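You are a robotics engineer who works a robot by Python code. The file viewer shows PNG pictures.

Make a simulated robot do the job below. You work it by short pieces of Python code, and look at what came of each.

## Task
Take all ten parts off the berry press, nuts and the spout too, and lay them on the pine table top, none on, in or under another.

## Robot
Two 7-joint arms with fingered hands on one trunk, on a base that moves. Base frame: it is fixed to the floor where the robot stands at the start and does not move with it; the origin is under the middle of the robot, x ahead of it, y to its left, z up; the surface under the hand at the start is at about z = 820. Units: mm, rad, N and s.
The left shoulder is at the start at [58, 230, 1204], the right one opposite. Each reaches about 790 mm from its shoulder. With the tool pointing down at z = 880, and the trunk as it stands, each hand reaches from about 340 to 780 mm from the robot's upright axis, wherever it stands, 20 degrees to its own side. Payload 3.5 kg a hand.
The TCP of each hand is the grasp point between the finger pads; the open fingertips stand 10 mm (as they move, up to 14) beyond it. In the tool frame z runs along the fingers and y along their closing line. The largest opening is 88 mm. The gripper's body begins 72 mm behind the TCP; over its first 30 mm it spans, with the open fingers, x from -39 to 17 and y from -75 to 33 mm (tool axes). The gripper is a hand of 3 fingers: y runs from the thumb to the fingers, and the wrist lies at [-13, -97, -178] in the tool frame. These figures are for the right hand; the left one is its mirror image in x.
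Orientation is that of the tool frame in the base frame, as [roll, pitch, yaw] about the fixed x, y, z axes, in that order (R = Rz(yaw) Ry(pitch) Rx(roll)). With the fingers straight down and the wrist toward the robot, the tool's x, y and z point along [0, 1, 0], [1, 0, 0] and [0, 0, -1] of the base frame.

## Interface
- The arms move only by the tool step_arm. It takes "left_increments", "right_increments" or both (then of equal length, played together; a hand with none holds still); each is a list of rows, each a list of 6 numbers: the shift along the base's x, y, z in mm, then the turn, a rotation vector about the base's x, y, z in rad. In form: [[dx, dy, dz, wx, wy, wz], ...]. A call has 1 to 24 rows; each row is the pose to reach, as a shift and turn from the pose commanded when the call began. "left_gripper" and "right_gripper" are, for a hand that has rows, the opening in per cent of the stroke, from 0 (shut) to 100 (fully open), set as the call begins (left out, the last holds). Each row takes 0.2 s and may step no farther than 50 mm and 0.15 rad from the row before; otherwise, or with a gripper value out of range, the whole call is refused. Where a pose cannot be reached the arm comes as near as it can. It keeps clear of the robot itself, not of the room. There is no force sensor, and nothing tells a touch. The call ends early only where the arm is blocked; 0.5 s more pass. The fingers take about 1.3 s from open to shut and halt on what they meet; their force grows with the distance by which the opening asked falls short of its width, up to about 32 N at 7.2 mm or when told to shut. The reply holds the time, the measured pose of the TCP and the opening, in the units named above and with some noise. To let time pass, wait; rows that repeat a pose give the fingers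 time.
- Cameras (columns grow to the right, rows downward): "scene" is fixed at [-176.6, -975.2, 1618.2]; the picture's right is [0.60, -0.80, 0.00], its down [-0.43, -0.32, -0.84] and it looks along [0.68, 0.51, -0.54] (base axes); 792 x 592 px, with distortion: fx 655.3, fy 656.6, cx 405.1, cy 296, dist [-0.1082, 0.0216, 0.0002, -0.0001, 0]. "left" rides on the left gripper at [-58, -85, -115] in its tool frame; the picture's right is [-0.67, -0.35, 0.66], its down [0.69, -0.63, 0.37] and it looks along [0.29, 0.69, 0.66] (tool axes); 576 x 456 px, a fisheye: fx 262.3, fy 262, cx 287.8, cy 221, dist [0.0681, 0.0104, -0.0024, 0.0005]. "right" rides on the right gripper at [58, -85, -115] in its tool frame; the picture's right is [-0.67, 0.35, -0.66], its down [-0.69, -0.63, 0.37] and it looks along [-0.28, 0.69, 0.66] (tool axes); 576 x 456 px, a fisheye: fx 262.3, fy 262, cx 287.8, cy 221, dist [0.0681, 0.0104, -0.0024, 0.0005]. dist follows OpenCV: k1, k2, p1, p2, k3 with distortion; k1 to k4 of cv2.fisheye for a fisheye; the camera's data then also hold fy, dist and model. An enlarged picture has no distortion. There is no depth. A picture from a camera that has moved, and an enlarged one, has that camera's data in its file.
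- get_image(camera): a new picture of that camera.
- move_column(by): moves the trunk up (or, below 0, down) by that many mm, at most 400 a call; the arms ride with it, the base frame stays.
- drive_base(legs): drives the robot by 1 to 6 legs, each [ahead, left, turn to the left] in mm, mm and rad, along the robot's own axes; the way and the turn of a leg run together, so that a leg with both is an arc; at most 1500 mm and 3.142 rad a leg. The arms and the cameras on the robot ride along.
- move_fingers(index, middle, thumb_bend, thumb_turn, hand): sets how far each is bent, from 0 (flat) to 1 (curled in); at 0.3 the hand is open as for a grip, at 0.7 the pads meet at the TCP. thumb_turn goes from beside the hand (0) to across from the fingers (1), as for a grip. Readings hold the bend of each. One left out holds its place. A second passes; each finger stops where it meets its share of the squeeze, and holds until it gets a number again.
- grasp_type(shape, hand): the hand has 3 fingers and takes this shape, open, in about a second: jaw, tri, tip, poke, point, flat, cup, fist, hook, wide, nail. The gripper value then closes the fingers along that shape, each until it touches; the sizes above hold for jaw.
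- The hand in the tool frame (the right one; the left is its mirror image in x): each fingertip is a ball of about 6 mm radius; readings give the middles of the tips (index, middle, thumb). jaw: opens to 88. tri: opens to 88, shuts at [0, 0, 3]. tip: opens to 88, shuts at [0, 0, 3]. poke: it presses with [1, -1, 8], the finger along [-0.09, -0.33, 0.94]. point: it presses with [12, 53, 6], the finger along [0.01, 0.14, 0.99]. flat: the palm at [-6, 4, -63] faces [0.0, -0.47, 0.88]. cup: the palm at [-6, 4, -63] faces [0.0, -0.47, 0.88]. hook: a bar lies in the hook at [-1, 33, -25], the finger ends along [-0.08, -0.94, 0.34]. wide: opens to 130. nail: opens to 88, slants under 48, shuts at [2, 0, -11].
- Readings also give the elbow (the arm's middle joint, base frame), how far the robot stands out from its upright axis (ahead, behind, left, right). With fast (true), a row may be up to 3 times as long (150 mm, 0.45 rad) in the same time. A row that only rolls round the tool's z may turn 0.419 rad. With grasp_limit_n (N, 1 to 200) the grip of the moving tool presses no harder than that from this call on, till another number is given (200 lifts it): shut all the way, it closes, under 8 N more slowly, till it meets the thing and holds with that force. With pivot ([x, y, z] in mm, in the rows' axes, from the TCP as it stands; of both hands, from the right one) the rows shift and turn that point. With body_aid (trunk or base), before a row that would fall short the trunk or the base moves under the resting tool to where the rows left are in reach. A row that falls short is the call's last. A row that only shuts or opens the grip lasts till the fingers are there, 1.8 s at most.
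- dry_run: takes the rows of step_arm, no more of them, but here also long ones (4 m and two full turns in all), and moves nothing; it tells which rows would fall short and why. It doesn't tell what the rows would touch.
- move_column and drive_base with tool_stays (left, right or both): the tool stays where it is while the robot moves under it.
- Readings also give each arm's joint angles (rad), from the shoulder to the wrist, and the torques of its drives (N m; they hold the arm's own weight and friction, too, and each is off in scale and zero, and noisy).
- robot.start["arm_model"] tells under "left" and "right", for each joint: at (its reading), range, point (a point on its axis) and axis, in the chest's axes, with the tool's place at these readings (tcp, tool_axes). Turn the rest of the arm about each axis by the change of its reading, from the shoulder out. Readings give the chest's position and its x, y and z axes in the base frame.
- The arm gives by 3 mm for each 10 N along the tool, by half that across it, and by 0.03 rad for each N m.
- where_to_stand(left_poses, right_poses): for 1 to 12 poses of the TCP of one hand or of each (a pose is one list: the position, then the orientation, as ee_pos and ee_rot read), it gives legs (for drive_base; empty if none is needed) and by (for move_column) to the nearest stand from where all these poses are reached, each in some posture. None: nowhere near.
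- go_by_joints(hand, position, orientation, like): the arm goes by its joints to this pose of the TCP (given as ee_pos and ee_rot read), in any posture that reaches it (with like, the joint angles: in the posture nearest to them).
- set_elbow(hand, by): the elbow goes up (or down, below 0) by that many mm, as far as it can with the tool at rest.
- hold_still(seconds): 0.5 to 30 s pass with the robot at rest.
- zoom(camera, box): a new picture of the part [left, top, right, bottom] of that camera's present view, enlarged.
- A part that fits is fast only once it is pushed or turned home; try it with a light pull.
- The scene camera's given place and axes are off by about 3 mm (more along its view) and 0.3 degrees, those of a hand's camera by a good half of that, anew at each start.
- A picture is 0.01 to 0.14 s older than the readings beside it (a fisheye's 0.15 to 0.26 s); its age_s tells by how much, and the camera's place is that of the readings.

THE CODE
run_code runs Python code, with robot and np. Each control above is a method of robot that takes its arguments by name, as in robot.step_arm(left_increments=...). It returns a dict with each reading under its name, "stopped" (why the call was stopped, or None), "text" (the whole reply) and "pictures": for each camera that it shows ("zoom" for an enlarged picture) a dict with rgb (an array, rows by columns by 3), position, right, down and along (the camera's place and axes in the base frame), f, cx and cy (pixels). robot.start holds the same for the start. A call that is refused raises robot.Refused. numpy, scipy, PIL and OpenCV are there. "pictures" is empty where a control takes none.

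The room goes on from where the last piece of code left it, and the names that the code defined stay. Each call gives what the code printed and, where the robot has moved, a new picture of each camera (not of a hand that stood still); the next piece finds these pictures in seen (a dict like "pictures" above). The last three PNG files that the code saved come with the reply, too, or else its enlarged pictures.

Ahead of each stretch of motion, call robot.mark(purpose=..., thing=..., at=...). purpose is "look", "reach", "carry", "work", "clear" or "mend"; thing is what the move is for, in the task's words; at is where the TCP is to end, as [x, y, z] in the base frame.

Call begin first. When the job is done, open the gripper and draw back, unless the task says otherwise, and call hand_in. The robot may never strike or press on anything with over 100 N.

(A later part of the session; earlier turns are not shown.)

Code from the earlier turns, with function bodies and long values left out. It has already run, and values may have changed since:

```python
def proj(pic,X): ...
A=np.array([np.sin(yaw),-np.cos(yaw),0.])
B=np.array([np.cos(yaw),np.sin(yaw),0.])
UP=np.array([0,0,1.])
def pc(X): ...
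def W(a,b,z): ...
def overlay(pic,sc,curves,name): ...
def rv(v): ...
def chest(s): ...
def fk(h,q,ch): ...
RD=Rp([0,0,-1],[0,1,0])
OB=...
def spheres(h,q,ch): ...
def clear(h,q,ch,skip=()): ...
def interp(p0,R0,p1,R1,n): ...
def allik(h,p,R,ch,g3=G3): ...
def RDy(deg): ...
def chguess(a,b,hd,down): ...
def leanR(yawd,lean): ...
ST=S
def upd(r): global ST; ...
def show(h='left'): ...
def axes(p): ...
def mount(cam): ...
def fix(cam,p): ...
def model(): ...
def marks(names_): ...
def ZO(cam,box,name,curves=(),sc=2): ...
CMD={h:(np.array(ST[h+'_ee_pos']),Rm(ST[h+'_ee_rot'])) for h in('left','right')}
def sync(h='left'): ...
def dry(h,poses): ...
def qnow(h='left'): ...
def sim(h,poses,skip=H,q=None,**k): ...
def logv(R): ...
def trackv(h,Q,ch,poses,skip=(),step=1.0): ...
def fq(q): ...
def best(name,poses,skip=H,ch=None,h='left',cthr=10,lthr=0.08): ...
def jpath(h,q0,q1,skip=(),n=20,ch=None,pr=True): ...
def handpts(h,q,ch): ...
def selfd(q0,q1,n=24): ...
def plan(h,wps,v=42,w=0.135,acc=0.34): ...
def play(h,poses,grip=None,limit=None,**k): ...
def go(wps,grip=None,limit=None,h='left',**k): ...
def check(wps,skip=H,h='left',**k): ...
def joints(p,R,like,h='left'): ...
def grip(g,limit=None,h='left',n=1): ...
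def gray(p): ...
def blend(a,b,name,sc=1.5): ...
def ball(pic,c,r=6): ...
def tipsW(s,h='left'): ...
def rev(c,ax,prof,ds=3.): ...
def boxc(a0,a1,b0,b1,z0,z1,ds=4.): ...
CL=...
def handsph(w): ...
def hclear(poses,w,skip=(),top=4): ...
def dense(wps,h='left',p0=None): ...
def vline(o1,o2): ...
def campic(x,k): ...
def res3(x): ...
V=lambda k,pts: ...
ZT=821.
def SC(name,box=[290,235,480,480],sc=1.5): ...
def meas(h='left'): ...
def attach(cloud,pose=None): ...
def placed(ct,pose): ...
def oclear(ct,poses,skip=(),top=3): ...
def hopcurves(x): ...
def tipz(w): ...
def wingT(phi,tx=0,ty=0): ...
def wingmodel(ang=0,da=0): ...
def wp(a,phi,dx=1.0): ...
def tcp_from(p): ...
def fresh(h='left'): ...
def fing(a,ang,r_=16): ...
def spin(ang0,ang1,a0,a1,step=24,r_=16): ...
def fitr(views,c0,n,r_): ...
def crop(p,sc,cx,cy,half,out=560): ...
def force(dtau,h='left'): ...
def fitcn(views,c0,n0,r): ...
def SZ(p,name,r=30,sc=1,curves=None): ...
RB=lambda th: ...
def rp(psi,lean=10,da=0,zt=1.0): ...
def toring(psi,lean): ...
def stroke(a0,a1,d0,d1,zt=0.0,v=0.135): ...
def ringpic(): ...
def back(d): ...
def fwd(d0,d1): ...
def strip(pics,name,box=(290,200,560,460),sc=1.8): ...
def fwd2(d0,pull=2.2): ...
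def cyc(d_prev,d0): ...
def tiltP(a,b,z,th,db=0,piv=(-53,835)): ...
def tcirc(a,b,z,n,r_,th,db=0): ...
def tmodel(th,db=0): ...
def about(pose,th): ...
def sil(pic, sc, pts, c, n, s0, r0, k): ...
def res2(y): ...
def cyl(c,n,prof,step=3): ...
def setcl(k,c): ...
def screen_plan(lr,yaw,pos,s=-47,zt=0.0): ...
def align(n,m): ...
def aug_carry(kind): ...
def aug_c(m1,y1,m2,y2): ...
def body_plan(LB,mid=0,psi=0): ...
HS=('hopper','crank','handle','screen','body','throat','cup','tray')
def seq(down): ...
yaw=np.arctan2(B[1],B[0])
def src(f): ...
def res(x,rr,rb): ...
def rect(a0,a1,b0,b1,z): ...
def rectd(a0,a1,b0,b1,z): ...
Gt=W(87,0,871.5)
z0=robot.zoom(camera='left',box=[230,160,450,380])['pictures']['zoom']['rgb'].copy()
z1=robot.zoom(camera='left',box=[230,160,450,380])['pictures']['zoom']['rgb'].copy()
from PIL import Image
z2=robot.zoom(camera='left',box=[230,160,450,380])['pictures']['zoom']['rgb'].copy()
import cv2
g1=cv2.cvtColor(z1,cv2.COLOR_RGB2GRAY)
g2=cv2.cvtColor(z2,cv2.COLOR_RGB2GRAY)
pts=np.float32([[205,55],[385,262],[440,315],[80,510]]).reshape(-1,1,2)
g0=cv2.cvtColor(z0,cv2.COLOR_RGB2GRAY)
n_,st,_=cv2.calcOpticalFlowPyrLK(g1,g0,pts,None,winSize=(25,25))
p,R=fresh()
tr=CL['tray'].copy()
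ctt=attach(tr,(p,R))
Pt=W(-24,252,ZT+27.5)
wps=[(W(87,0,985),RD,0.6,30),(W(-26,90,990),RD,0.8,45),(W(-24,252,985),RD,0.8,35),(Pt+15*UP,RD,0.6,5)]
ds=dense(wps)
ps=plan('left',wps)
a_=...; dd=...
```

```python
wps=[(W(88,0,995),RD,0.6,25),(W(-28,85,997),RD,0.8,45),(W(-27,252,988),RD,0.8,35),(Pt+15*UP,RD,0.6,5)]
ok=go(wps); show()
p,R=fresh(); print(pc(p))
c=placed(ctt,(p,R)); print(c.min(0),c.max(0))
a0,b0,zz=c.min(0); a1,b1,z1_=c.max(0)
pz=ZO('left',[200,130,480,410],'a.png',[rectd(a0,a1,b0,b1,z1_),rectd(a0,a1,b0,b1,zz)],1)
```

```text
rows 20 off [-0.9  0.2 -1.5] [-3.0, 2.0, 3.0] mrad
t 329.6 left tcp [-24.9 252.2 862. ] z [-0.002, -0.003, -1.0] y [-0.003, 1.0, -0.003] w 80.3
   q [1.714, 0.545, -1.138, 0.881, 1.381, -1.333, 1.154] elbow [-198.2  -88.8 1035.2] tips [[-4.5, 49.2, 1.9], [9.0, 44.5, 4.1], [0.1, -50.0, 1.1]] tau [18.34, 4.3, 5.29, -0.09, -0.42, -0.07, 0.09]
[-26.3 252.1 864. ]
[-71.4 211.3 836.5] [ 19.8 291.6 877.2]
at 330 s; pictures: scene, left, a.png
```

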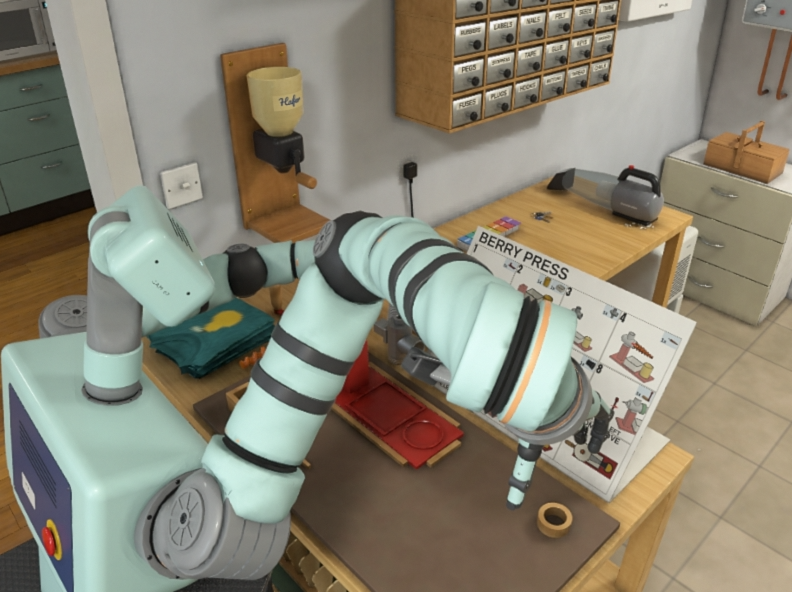

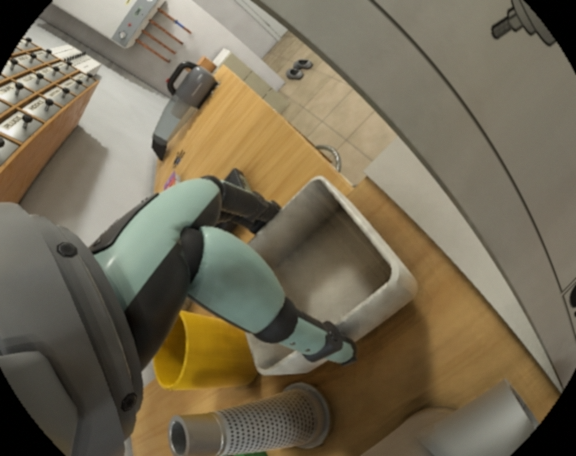

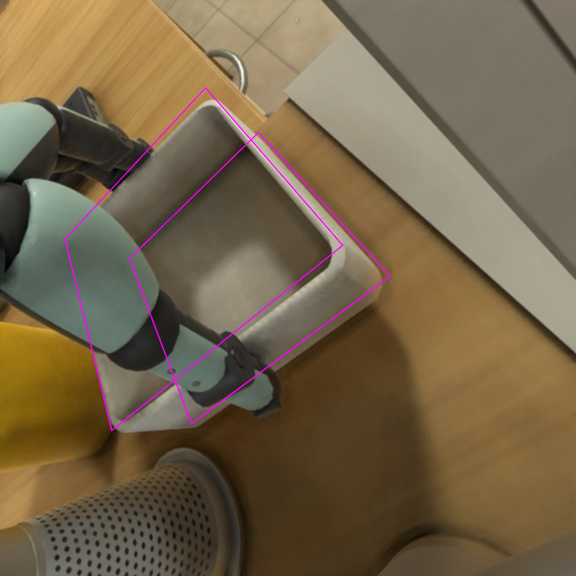

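```python
Pt2=Pt-0.7*UP+1*A
ok=go([(Pt2,RD,0.25,3)]); show()
p,R=fresh(); print(pc(p))
c=placed(ctt,(p,R)); print(c.min(0),c.max(0))
a0,b0,zz=c.min(0); a1,b1,z1_=c.max(0)
pz=ZO('left',[200,130,480,410],'a.png',[rectd(a0,a1,b0,b1,ZT+40),rectd(a0,a1,b0,b1,ZT)],1)
```

```text
rows 3 off [-0.   0.5 -0.5] [-1.0, 2.0, 3.0] mrad
t 330.7 left tcp [-23.  252.5 847.3] z [-0.002, -0.001, -1.0] y [-0.003, 1.0, -0.001] w 80.3
   q [1.691, 0.534, -1.143, 0.876, 1.354, -1.306, 1.155] elbow [-195.   -86.8 1025.9] tips [[-4.3, 49.4, 2.3], [9.0, 44.5, 4.1], [0.1, -50.0, 1.1]] tau [17.17, 2.73, 4.97, -0.44, -0.21, -0.08, -0.01]
[-22.7 251.9 849.7]
[-67.7 211.2 822.2] [ 23.4 291.4 862.7]
at 331 s; pictures: scene, left, a.png
```

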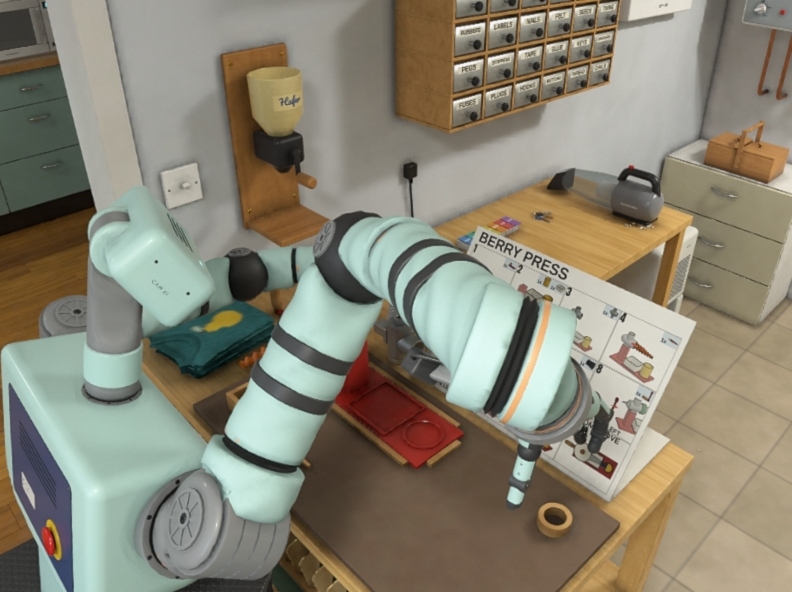

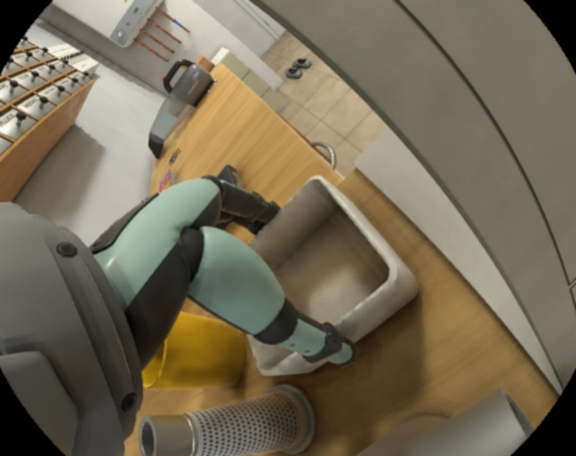

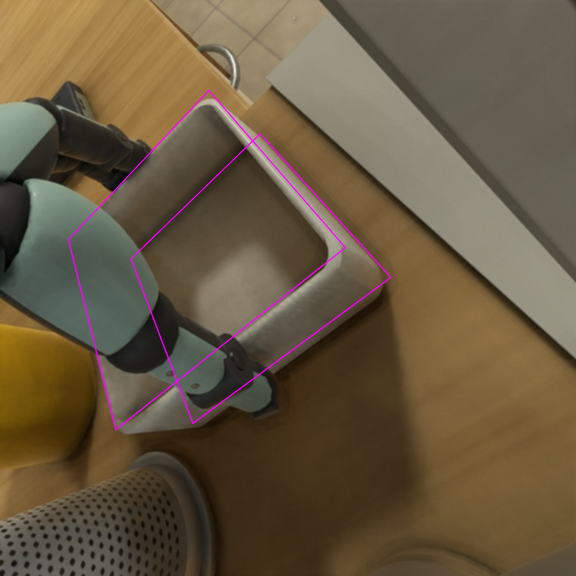

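```python
robot.mark(purpose='clear',thing='tray',at=[float(x) for x in W(-30,240,960)])
ok=play('left',[CMD['left']]*3,grip=80); show()
setcl('tray',c-[0,0,zz-ZT])
pz=ZO('left',[200,130,480,410],'a.png',[rectd(a0,a1,b0,b1,ZT+40),rectd(a0,a1,b0,b1,ZT)],1)
print({k:(v if not hasattr(v,'shape') else None) for k,v in ST.items() if k not in('pictures','text')})
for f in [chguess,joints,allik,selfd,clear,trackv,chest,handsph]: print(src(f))
```

```text
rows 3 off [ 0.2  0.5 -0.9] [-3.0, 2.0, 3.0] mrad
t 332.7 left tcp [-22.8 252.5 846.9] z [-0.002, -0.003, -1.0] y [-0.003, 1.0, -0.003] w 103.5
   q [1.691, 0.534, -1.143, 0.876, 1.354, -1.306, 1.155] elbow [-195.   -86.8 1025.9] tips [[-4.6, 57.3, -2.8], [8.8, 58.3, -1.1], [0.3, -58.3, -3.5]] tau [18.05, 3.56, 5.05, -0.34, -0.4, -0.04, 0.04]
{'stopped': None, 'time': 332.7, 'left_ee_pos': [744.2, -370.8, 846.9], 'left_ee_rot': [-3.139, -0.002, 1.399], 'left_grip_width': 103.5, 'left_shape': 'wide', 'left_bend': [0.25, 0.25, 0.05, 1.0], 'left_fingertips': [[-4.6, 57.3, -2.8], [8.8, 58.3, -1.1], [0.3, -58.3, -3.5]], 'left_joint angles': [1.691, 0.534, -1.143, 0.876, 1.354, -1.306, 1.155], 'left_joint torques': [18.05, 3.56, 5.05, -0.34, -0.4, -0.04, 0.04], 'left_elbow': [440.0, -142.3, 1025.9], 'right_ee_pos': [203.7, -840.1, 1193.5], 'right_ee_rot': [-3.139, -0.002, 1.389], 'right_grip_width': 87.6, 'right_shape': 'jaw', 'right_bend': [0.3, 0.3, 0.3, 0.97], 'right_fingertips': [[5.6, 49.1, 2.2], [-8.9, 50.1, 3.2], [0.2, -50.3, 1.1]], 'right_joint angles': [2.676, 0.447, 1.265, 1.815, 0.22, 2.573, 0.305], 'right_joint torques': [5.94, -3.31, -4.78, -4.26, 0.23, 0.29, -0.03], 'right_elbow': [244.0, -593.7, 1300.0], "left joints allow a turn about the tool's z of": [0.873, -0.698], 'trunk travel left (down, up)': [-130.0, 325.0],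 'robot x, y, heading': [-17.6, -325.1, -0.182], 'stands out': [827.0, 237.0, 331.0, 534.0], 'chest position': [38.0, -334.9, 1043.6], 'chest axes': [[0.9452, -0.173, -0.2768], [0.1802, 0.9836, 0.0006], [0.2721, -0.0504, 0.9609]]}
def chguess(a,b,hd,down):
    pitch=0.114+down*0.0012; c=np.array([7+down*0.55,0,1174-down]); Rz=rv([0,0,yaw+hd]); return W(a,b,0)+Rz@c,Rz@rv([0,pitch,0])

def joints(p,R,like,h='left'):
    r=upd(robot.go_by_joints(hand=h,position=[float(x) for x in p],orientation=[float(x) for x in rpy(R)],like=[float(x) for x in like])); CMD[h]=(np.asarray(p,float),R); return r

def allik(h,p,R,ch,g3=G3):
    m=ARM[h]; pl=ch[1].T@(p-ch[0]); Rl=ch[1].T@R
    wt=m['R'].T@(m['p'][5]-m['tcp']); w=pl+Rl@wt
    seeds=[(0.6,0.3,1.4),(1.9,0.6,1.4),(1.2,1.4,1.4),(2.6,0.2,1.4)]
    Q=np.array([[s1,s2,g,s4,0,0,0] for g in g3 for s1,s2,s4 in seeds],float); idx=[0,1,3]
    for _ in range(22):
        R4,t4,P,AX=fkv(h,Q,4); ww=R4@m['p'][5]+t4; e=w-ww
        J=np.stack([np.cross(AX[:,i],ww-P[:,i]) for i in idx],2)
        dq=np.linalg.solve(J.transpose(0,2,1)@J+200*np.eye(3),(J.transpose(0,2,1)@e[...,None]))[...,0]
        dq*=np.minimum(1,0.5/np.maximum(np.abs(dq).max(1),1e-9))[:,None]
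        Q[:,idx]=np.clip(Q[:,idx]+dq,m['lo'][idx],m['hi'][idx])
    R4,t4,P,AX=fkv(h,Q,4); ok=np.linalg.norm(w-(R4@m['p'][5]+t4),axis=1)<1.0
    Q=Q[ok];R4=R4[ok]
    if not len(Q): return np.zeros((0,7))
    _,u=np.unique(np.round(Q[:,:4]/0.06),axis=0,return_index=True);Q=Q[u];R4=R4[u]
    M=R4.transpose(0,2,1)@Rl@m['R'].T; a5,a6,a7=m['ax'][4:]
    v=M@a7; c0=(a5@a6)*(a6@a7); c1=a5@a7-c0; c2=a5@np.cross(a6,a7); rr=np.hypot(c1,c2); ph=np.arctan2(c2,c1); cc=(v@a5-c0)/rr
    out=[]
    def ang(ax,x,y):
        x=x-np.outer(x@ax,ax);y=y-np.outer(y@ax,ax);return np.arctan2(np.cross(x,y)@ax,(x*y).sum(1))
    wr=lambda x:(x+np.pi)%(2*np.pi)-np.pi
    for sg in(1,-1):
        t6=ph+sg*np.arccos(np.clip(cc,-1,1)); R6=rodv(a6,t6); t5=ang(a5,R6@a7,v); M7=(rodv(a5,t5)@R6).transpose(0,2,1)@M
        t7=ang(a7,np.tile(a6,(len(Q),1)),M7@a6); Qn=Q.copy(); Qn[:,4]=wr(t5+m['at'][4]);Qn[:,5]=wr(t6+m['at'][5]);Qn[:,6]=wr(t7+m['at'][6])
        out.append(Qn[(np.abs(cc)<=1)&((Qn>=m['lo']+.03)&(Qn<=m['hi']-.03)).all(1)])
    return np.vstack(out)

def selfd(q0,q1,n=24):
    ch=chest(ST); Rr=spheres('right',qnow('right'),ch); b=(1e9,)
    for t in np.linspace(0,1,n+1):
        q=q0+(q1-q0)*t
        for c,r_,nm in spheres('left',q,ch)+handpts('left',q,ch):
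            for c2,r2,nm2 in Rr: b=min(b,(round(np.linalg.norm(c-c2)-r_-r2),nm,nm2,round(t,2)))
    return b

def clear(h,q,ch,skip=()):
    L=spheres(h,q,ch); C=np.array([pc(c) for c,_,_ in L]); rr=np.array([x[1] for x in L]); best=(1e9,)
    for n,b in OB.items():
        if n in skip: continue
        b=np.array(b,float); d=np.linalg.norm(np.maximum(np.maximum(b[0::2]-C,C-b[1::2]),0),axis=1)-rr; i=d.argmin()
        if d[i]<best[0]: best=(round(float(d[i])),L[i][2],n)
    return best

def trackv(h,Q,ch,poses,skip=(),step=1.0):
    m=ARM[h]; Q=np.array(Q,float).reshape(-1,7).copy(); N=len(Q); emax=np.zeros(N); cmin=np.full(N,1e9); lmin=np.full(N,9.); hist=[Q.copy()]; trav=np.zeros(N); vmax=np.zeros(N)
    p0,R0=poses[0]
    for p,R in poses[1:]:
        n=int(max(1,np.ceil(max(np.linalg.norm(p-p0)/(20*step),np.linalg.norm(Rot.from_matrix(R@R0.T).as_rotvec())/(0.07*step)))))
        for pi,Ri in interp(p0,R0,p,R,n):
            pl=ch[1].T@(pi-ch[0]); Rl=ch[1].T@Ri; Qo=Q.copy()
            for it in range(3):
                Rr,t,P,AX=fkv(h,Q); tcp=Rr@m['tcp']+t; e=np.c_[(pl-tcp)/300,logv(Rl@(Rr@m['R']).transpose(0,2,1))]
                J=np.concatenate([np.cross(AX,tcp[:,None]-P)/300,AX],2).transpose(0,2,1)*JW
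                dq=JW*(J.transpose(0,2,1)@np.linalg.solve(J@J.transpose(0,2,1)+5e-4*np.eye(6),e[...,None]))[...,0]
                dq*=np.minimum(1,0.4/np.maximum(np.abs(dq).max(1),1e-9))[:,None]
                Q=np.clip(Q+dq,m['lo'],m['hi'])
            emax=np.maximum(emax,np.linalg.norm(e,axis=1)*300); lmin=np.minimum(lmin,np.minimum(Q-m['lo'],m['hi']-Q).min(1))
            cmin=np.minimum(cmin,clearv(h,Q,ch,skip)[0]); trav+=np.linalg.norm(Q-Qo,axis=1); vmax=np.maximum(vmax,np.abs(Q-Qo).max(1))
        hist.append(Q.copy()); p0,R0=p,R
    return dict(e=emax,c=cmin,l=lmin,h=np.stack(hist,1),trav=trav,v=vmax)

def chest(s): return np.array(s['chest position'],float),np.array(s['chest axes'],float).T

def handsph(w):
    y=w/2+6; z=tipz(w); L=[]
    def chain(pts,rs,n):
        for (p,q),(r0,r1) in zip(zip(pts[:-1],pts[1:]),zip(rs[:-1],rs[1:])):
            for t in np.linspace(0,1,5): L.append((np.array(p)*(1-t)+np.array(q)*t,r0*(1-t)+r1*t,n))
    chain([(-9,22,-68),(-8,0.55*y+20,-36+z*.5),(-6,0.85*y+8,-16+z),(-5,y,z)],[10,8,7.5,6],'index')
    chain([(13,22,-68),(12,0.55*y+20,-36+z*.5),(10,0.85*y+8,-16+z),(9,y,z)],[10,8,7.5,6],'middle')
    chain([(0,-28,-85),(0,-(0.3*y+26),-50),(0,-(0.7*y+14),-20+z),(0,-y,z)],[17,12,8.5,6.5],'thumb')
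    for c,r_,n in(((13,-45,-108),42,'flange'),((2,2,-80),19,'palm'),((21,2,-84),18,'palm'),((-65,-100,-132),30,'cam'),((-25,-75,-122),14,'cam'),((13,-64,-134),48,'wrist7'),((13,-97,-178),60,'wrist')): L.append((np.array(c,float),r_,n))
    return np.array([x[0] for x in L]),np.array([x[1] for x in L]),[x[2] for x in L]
at 333 s; pictures: scene, left, a.png
```

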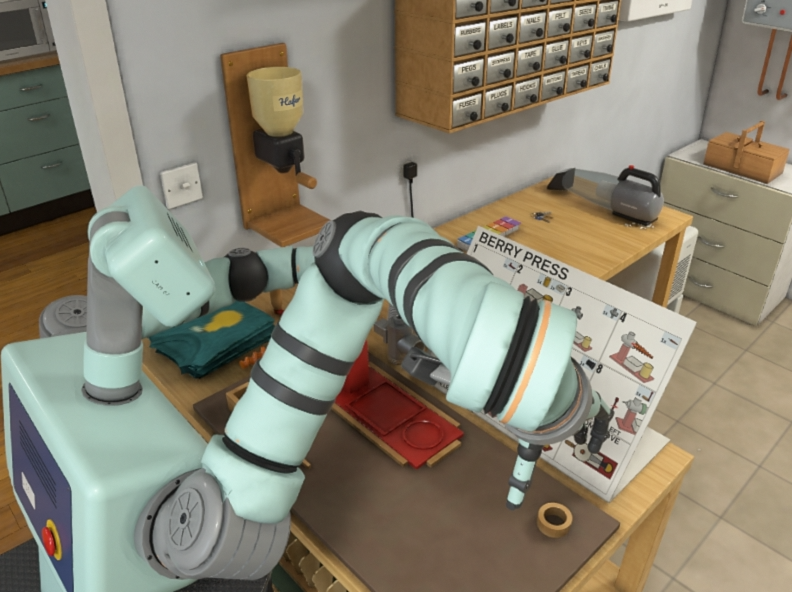

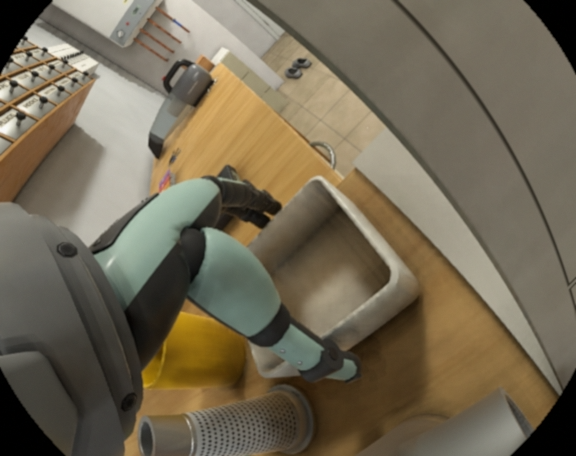

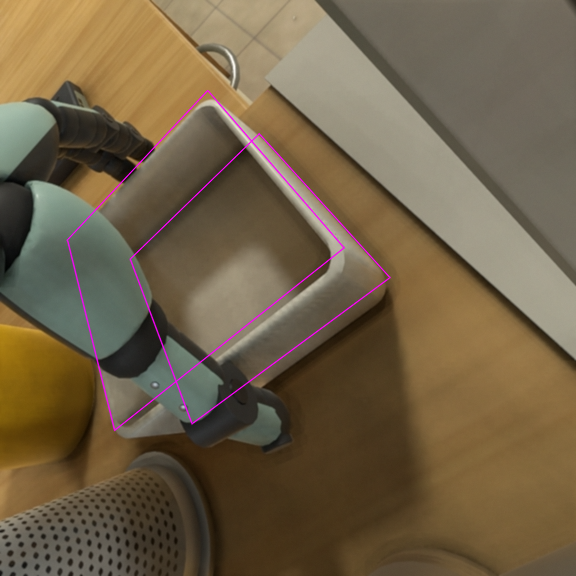

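```python
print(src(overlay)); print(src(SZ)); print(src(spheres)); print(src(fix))
ch=chest(ST); bx,by,bh=ST['robot x, y, heading']; print(pc([bx,by,0]),bh-yaw)
for h in('right','left'):
    print(h,[(np.round(pc(c)-pc([bx,by,0])).astype(int).tolist(),r_,n) for c,r_,n in spheres(h,qnow(h),ch)][::2])
def grid(z=0,a0=500,a1=1500,b0=-900,b1=1300,st=200):
    cv=[]
    for a in range(a0,a1+1,st): cv.append(np.array([W(a,b,z) for b in np.linspace(b0,b1,60)]))
    for b in range(b0,b1+1,st): cv.append(np.array([W(a,b,z) for a in np.linspace(a0,a1,60)]))
    return cv
pr=robot.get_image(camera='right')['pictures']['right']; psn=robot.get_image(camera='scene')['pictures']['scene']
Image.fromarray(pr['rgb']).resize((1152,912),Image.LANCZOS).save('a.png')
Image.fromarray(psn['rgb']).resize((1584,1184),Image.LANCZOS).save('b.png')
```

```text
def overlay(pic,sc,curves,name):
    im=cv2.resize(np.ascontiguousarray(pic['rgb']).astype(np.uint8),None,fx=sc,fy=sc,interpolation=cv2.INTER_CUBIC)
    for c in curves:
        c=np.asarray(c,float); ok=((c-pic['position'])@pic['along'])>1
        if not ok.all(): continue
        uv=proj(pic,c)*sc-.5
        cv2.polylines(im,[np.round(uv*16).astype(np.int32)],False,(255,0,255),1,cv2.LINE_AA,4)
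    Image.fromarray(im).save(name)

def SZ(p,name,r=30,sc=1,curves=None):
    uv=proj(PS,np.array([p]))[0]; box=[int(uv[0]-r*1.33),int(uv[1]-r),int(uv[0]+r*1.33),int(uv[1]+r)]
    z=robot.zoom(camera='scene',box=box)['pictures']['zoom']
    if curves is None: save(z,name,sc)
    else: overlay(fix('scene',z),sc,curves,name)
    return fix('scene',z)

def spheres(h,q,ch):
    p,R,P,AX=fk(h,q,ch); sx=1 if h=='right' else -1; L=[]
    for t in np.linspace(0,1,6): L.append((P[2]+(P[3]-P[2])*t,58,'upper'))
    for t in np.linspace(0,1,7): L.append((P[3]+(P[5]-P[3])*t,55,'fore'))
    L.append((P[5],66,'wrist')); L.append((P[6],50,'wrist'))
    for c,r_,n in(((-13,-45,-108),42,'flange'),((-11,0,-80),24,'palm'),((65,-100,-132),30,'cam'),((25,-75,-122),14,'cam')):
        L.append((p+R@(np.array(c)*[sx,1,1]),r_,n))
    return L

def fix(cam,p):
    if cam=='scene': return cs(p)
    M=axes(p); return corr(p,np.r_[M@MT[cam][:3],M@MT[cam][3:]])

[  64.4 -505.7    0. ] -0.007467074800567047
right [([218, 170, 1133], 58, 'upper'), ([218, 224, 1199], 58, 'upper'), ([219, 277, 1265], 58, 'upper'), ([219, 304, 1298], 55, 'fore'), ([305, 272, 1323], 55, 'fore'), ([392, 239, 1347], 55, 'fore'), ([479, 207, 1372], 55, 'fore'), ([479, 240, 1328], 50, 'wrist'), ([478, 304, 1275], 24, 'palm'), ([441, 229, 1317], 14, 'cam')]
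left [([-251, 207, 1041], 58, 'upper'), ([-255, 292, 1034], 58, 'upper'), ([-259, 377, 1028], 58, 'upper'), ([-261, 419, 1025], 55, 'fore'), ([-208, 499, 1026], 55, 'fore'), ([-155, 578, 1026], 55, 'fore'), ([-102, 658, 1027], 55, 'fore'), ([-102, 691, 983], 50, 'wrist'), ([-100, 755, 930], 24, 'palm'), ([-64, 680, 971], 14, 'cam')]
at 333 s; pictures: a.png, b.png
```

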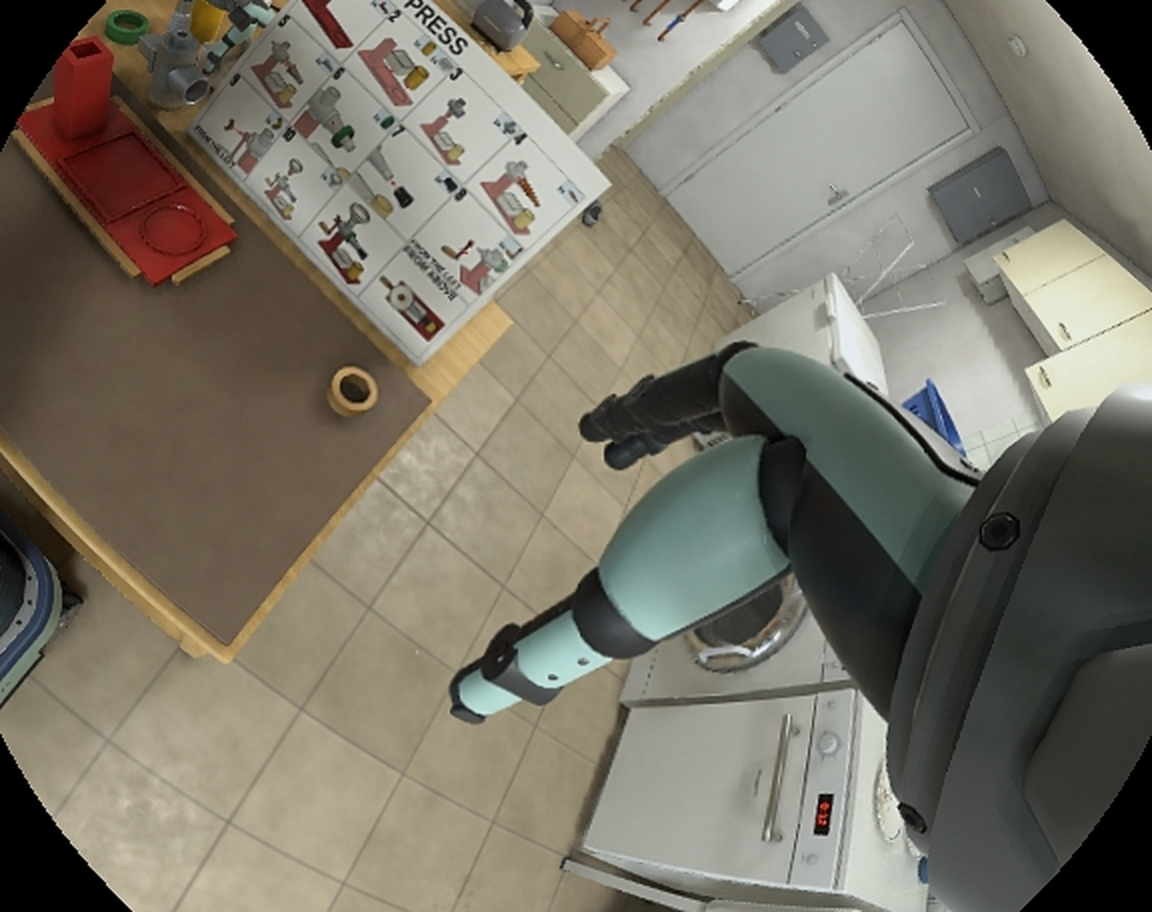

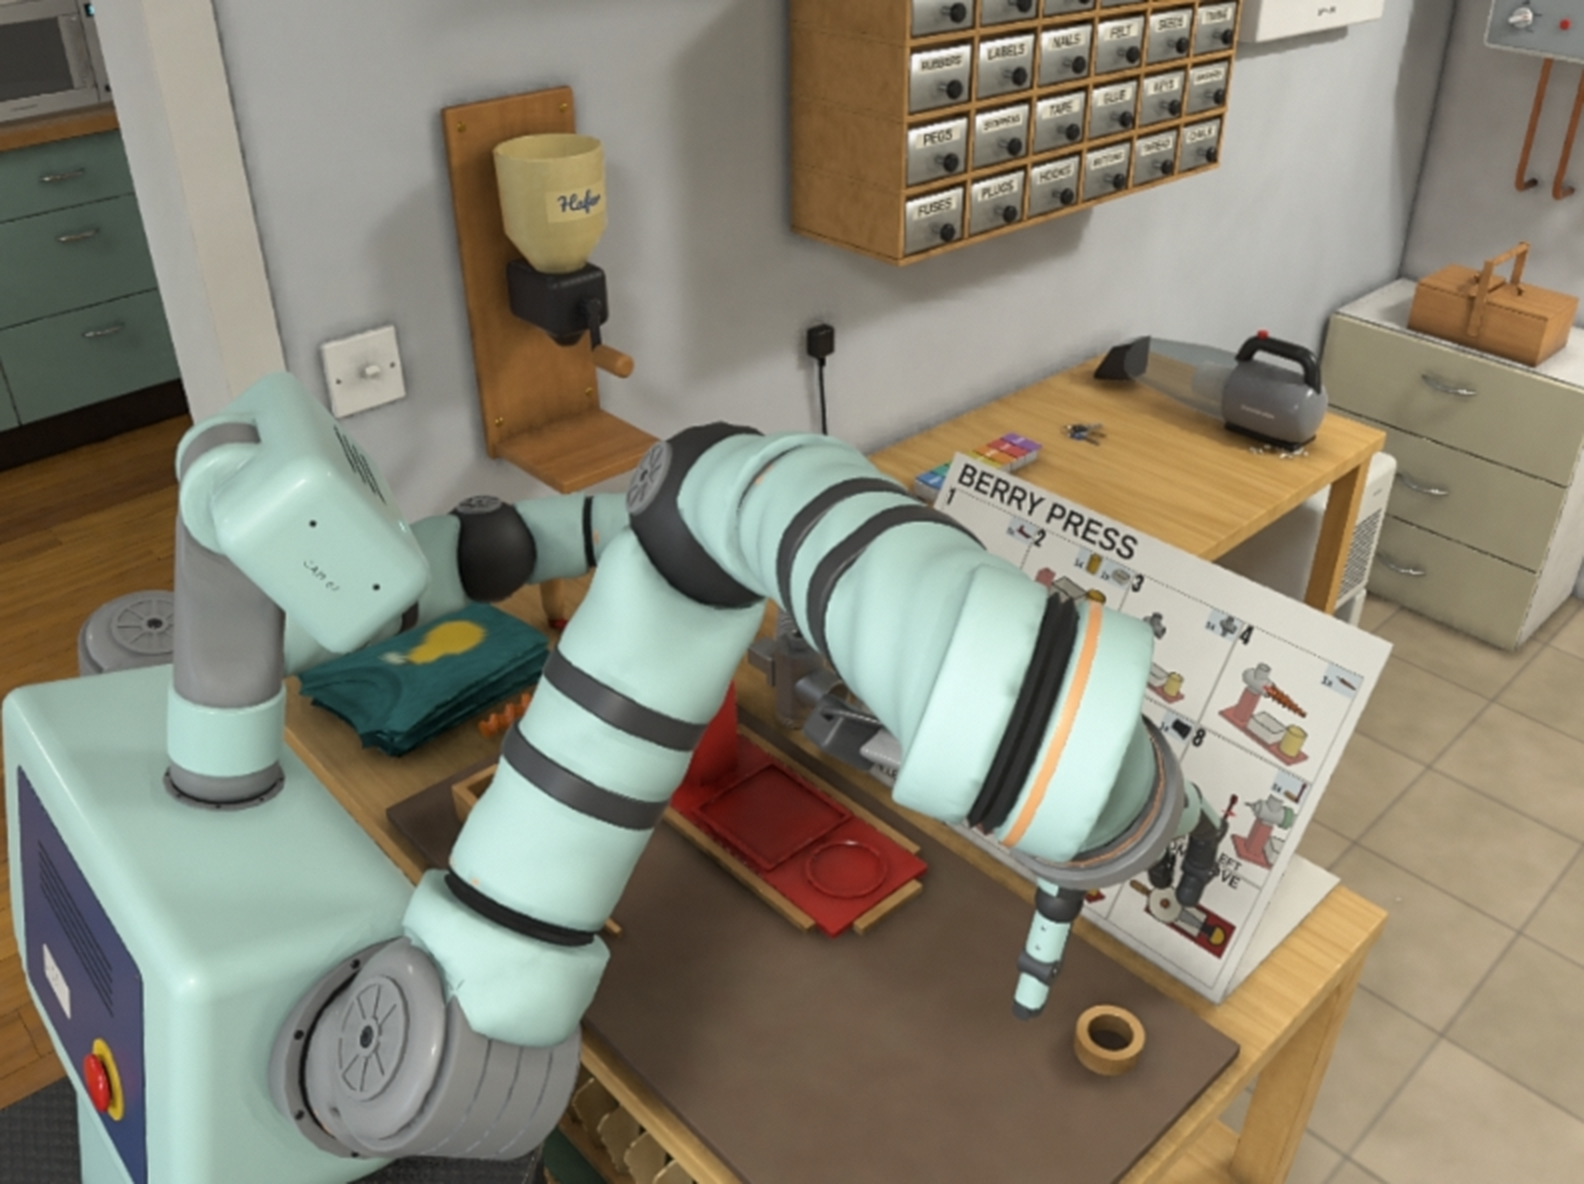

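```python
def topdown(pic,z,a0,a1,b0,b1,res=3.0,st=200):
    aa,bb=np.meshgrid(np.arange(a0,a1,res),np.arange(b1,b0,-res))
    X=np.array(W(0,0,z))+aa[...,None]*A+bb[...,None]*B
    Xf=X.reshape(-1,3); ok=((Xf-pic['position'])@pic['along'])/np.linalg.norm(Xf-pic['position'],axis=1)>0.12
    uv=np.full((len(Xf),2),-10.); uv[ok]=proj(pic,Xf[ok])
    uv=uv.reshape(aa.shape+(2,)).astype(np.float32)-.5
    im=cv2.remap(np.ascontiguousarray(pic['rgb']).astype(np.uint8),uv[...,0],uv[...,1],cv2.INTER_CUBIC)
    for a in range(int(np.ceil(a0/st))*st,a1,st):
        x=int((a-a0)/res); cv2.line(im,(x,0),(x,im.shape[0]),(0,255,255),1); cv2.putText(im,str(a),(x+2,12),0,0.4,(255,0,0),1)
    for b in range(int(np.ceil(b0/st))*st,b1,st):
        y=int((b1-b)/res); cv2.line(im,(0,y),(im.shape[1],y),(0,255,255),1); cv2.putText(im,str(b),(2,y-2),0,0.4,(255,0,0),1)
    return im
Image.fromarray(topdown(fix('right',pr),0,-200,2400,-1200,1800)).save('a.png')
Image.fromarray(topdown(fix('right',pr),0,-200,2400,-1200,1800)).save('a.png')
pl=robot.get_image(camera='left')['pictures']['left']
Image.fromarray(pl['rgb']).resize((1152,912),Image.LANCZOS).save('b.png')
```

```text
at 333 s; pictures: a.png, b.png
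```

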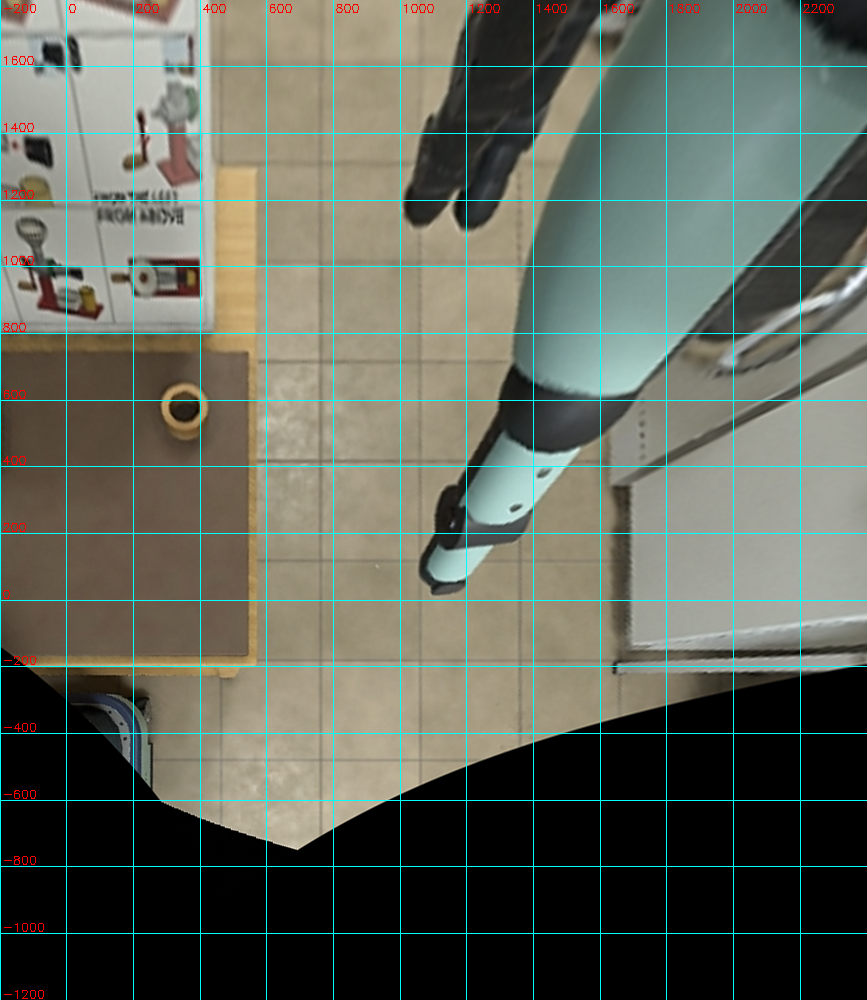

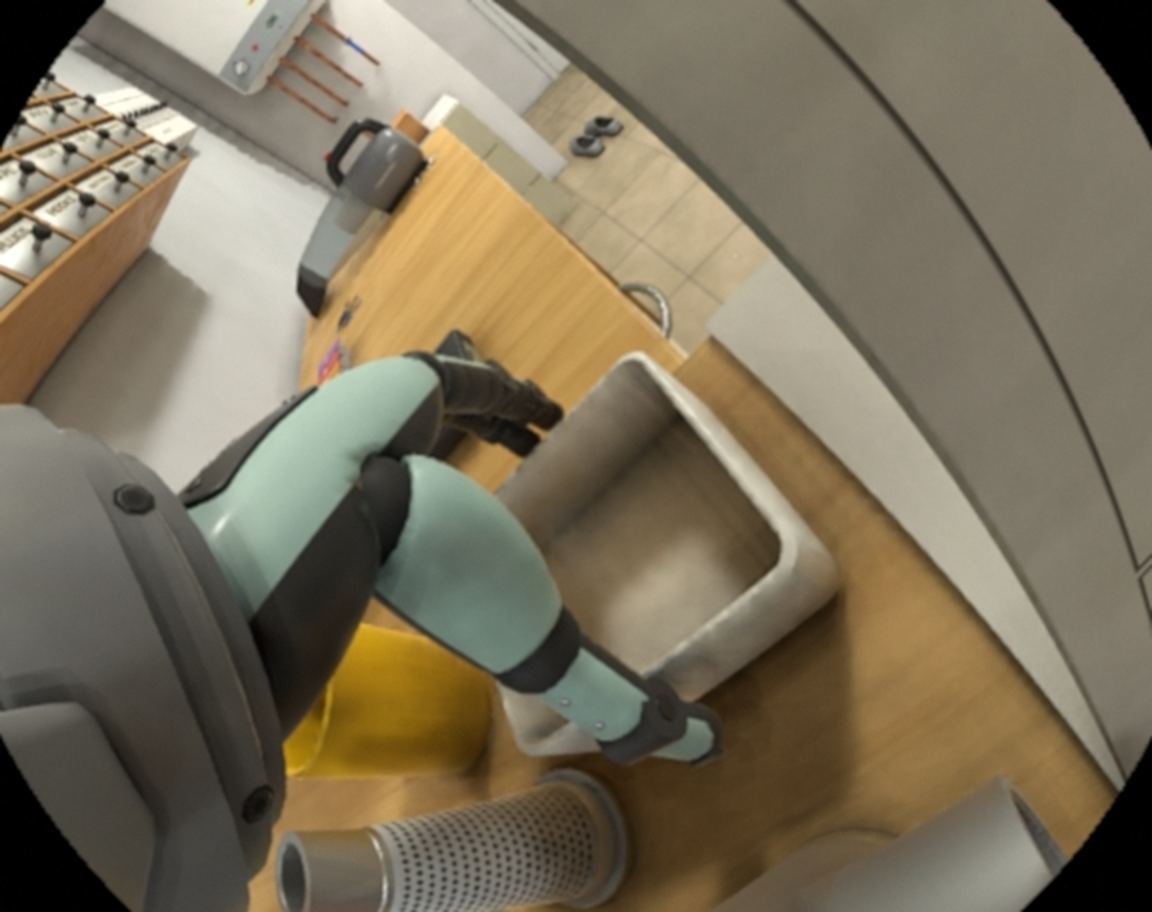

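```python
print(pc([-176.6,-975.2,1618.2]))
base0=pc([bx,by,0])
HOME=W(base0[0]-215,base0[1]+440,1010)
wps=[(W(-24,248,950),RD,0.6,20),(W(-70,170,1010),RD,0.9,50),(HOME,RD,1,5)]
OB['cabinet']=(-456,-235,535,1150,1116,1600); OB['table2']=(-452,35,308,1350,0,758)
r=check(wps,HS); print(hclear(dense(wps),104,top=5)); qh=r['h'][0,-1]
print([(np.round(pc(c)-base0).astype(int).tolist(),r_,n) for c,r_,n in spheres('left',qh,chest(ST))][::2])
def chat(a,b,hd):
    ch=chest(ST); b_=np.array(ST['robot x, y, heading']); Rz=rv([0,0,yaw+hd-b_[2]])
    return W(a,b,0)+Rz@(ch[0]-[b_[0],b_[1],0]),Rz@ch[1]
R90=RDy(90)
for (a_,b_) in((300,690),(300,720),(330,690),(280,660),(350,660)):
    ch2=chat(a_,b_,np.pi/2); p0_=fk('left',qh,ch2)
    out=[]
    for yw in(90,110):
        Rg=RDy(yw); Rp=RDy(yw+15)
        poses=[(p0_[0],p0_[1]),(W(-297,472,900),Rg),(W(-297,472,840),Rg),(W(-290,460,935),Rg),(W(-255,240,935),Rp),(W(-255,240,892),Rp),(W(-255,240,960),Rp),(W(-150,440,1010),R90)]
        r=trackv('left',qh,ch2,poses,HS)
        cl=[clear('left',q,ch2,HS) for q in r['h'][0]]
        print(a_,b_,yw,'e %.0f l %.2f v %.2f'%(r['e'][0],r['l'][0],r['v'][0]),cl[0],min(cl),fq(r['h'][0,2]),fq(r['h'][0,5]))
```

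```text
[ 732.3 -549.4 1618.2]
rows 15 e 0 lim 0.10 vmax 0.11 (-2, 'upper', 'wall') [1.8 1.6 -1.0 2.4 2.1 -1.8 1.9] | every row is in reach
[((9, 'thumb', 0), 'tray'), ((12, 'cam', 0), 'sheet3'), ((14, 'cam', 0), 'sheet4'), ((27, 'thumb', 7), 'body'), ((28, 'thumb', 0), 'table')]
[([-316, 150, 1075], 58, 'upper'), ([-387, 187, 1103], 58, 'upper'), ([-458, 225, 1130], 58, 'upper'), ([-494, 244, 1144], 55, 'fore'), ([-405, 277, 1158], 55, 'fore'), ([-316, 310, 1173], 55, 'fore'), ([-228, 343, 1188], 55, 'fore'), ([-228, 376, 1144], 50, 'wrist'), ([-226, 440, 1090], 24, 'palm'), ([-190, 365, 1132], 14, 'cam')]
300 690 90 e 0 l 0.13 v 0.07 (-27, 'upper', 'sheet7') (-50, 'upper', 'sheet7') [1.4 1.2 -1.1 1.9 1.4 -1.4 1.5] [1.2 1.8 -1.0 1.9 1.6 -1.1 1.2]
300 690 110 e 0 l 0.13 v 0.07 (-27, 'upper', 'sheet7') (-54, 'upper', 'sheet7') [1.5 1.1 -1.2 1.9 1.4 -1.7 2.0] [1.4 1.7 -1.1 1.9 1.5 -1.4 1.7]
300 720 90 e 0 l 0.13 v 0.07 (-19, 'upper', 'sheet7') (-50, 'upper', 'sheet7') [1.4 1.3 -1.1 1.9 1.4 -1.4 1.4] [1.2 1.8 -1.0 1.8 1.6 -1.0 1.0]
300 720 110 e 0 l 0.13 v 0.07 (-19, 'upper', 'sheet7') (-51, 'upper', 'sheet7') [1.5 1.2 -1.2 1.9 1.4 -1.6 2.0] [1.3 1.8 -1.1 1.8 1.5 -1.3 1.6]
330 690 90 e 0 l 0.14 v 0.08 (-27, 'upper', 'sheet7') (-57, 'upper', 'sheet7') [1.4 1.1 -1.1 1.8 1.4 -1.4 1.4] [1.3 1.7 -1.0 1.7 1.6 -1.2 1.1]
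330 690 110 e 0 l 0.13 v 0.08 (-27, 'upper', 'sheet7') (-58, 'upper', 'sheet7') [1.5 1.1 -1.2 1.8 1.4 -1.7 1.9] [1.4 1.6 -1.1 1.8 1.5 -1.4 1.6]
280 660 90 e 0 l 0.07 v 0.07 (-40, 'upper', 'sheet7') (-58, 'upper', 'sheet7') [1.4 1.2 -1.1 2.0 1.3 -1.5 1.7] [1.3 1.8 -1.0 2.0 1.5 -1.1 1.3]
280 660 110 e 0 l 0.07 v 0.07 (-40, 'upper', 'sheet7') (-58, 'upper', 'sheet7') [1.6 1.1 -1.2 2.0 1.5 -1.8 2.2] [1.4 1.7 -1.2 2.0 1.5 -1.5 1.8]
350 660 90 e 0 l 0.14 v 0.08 (-40, 'upper', 'sheet7') (-58, 'upper', 'sheet7') [1.5 1.0 -1.1 1.7 1.4 -1.4 1.5] [1.3 1.6 -1.0 1.7 1.6 -1.3 1.2]
350 660 110 e 0 l 0.14 v 0.09 (-40, 'upper', 'sheet7') (-58, 'upper', 'sheet7') [1.6 1.0 -1.2 1.6 1.4 -1.7 1.9] [1.4 1.5 -1.1 1.7 1.5 -1.5 1.7]
at 333 s; pictures: scene
```

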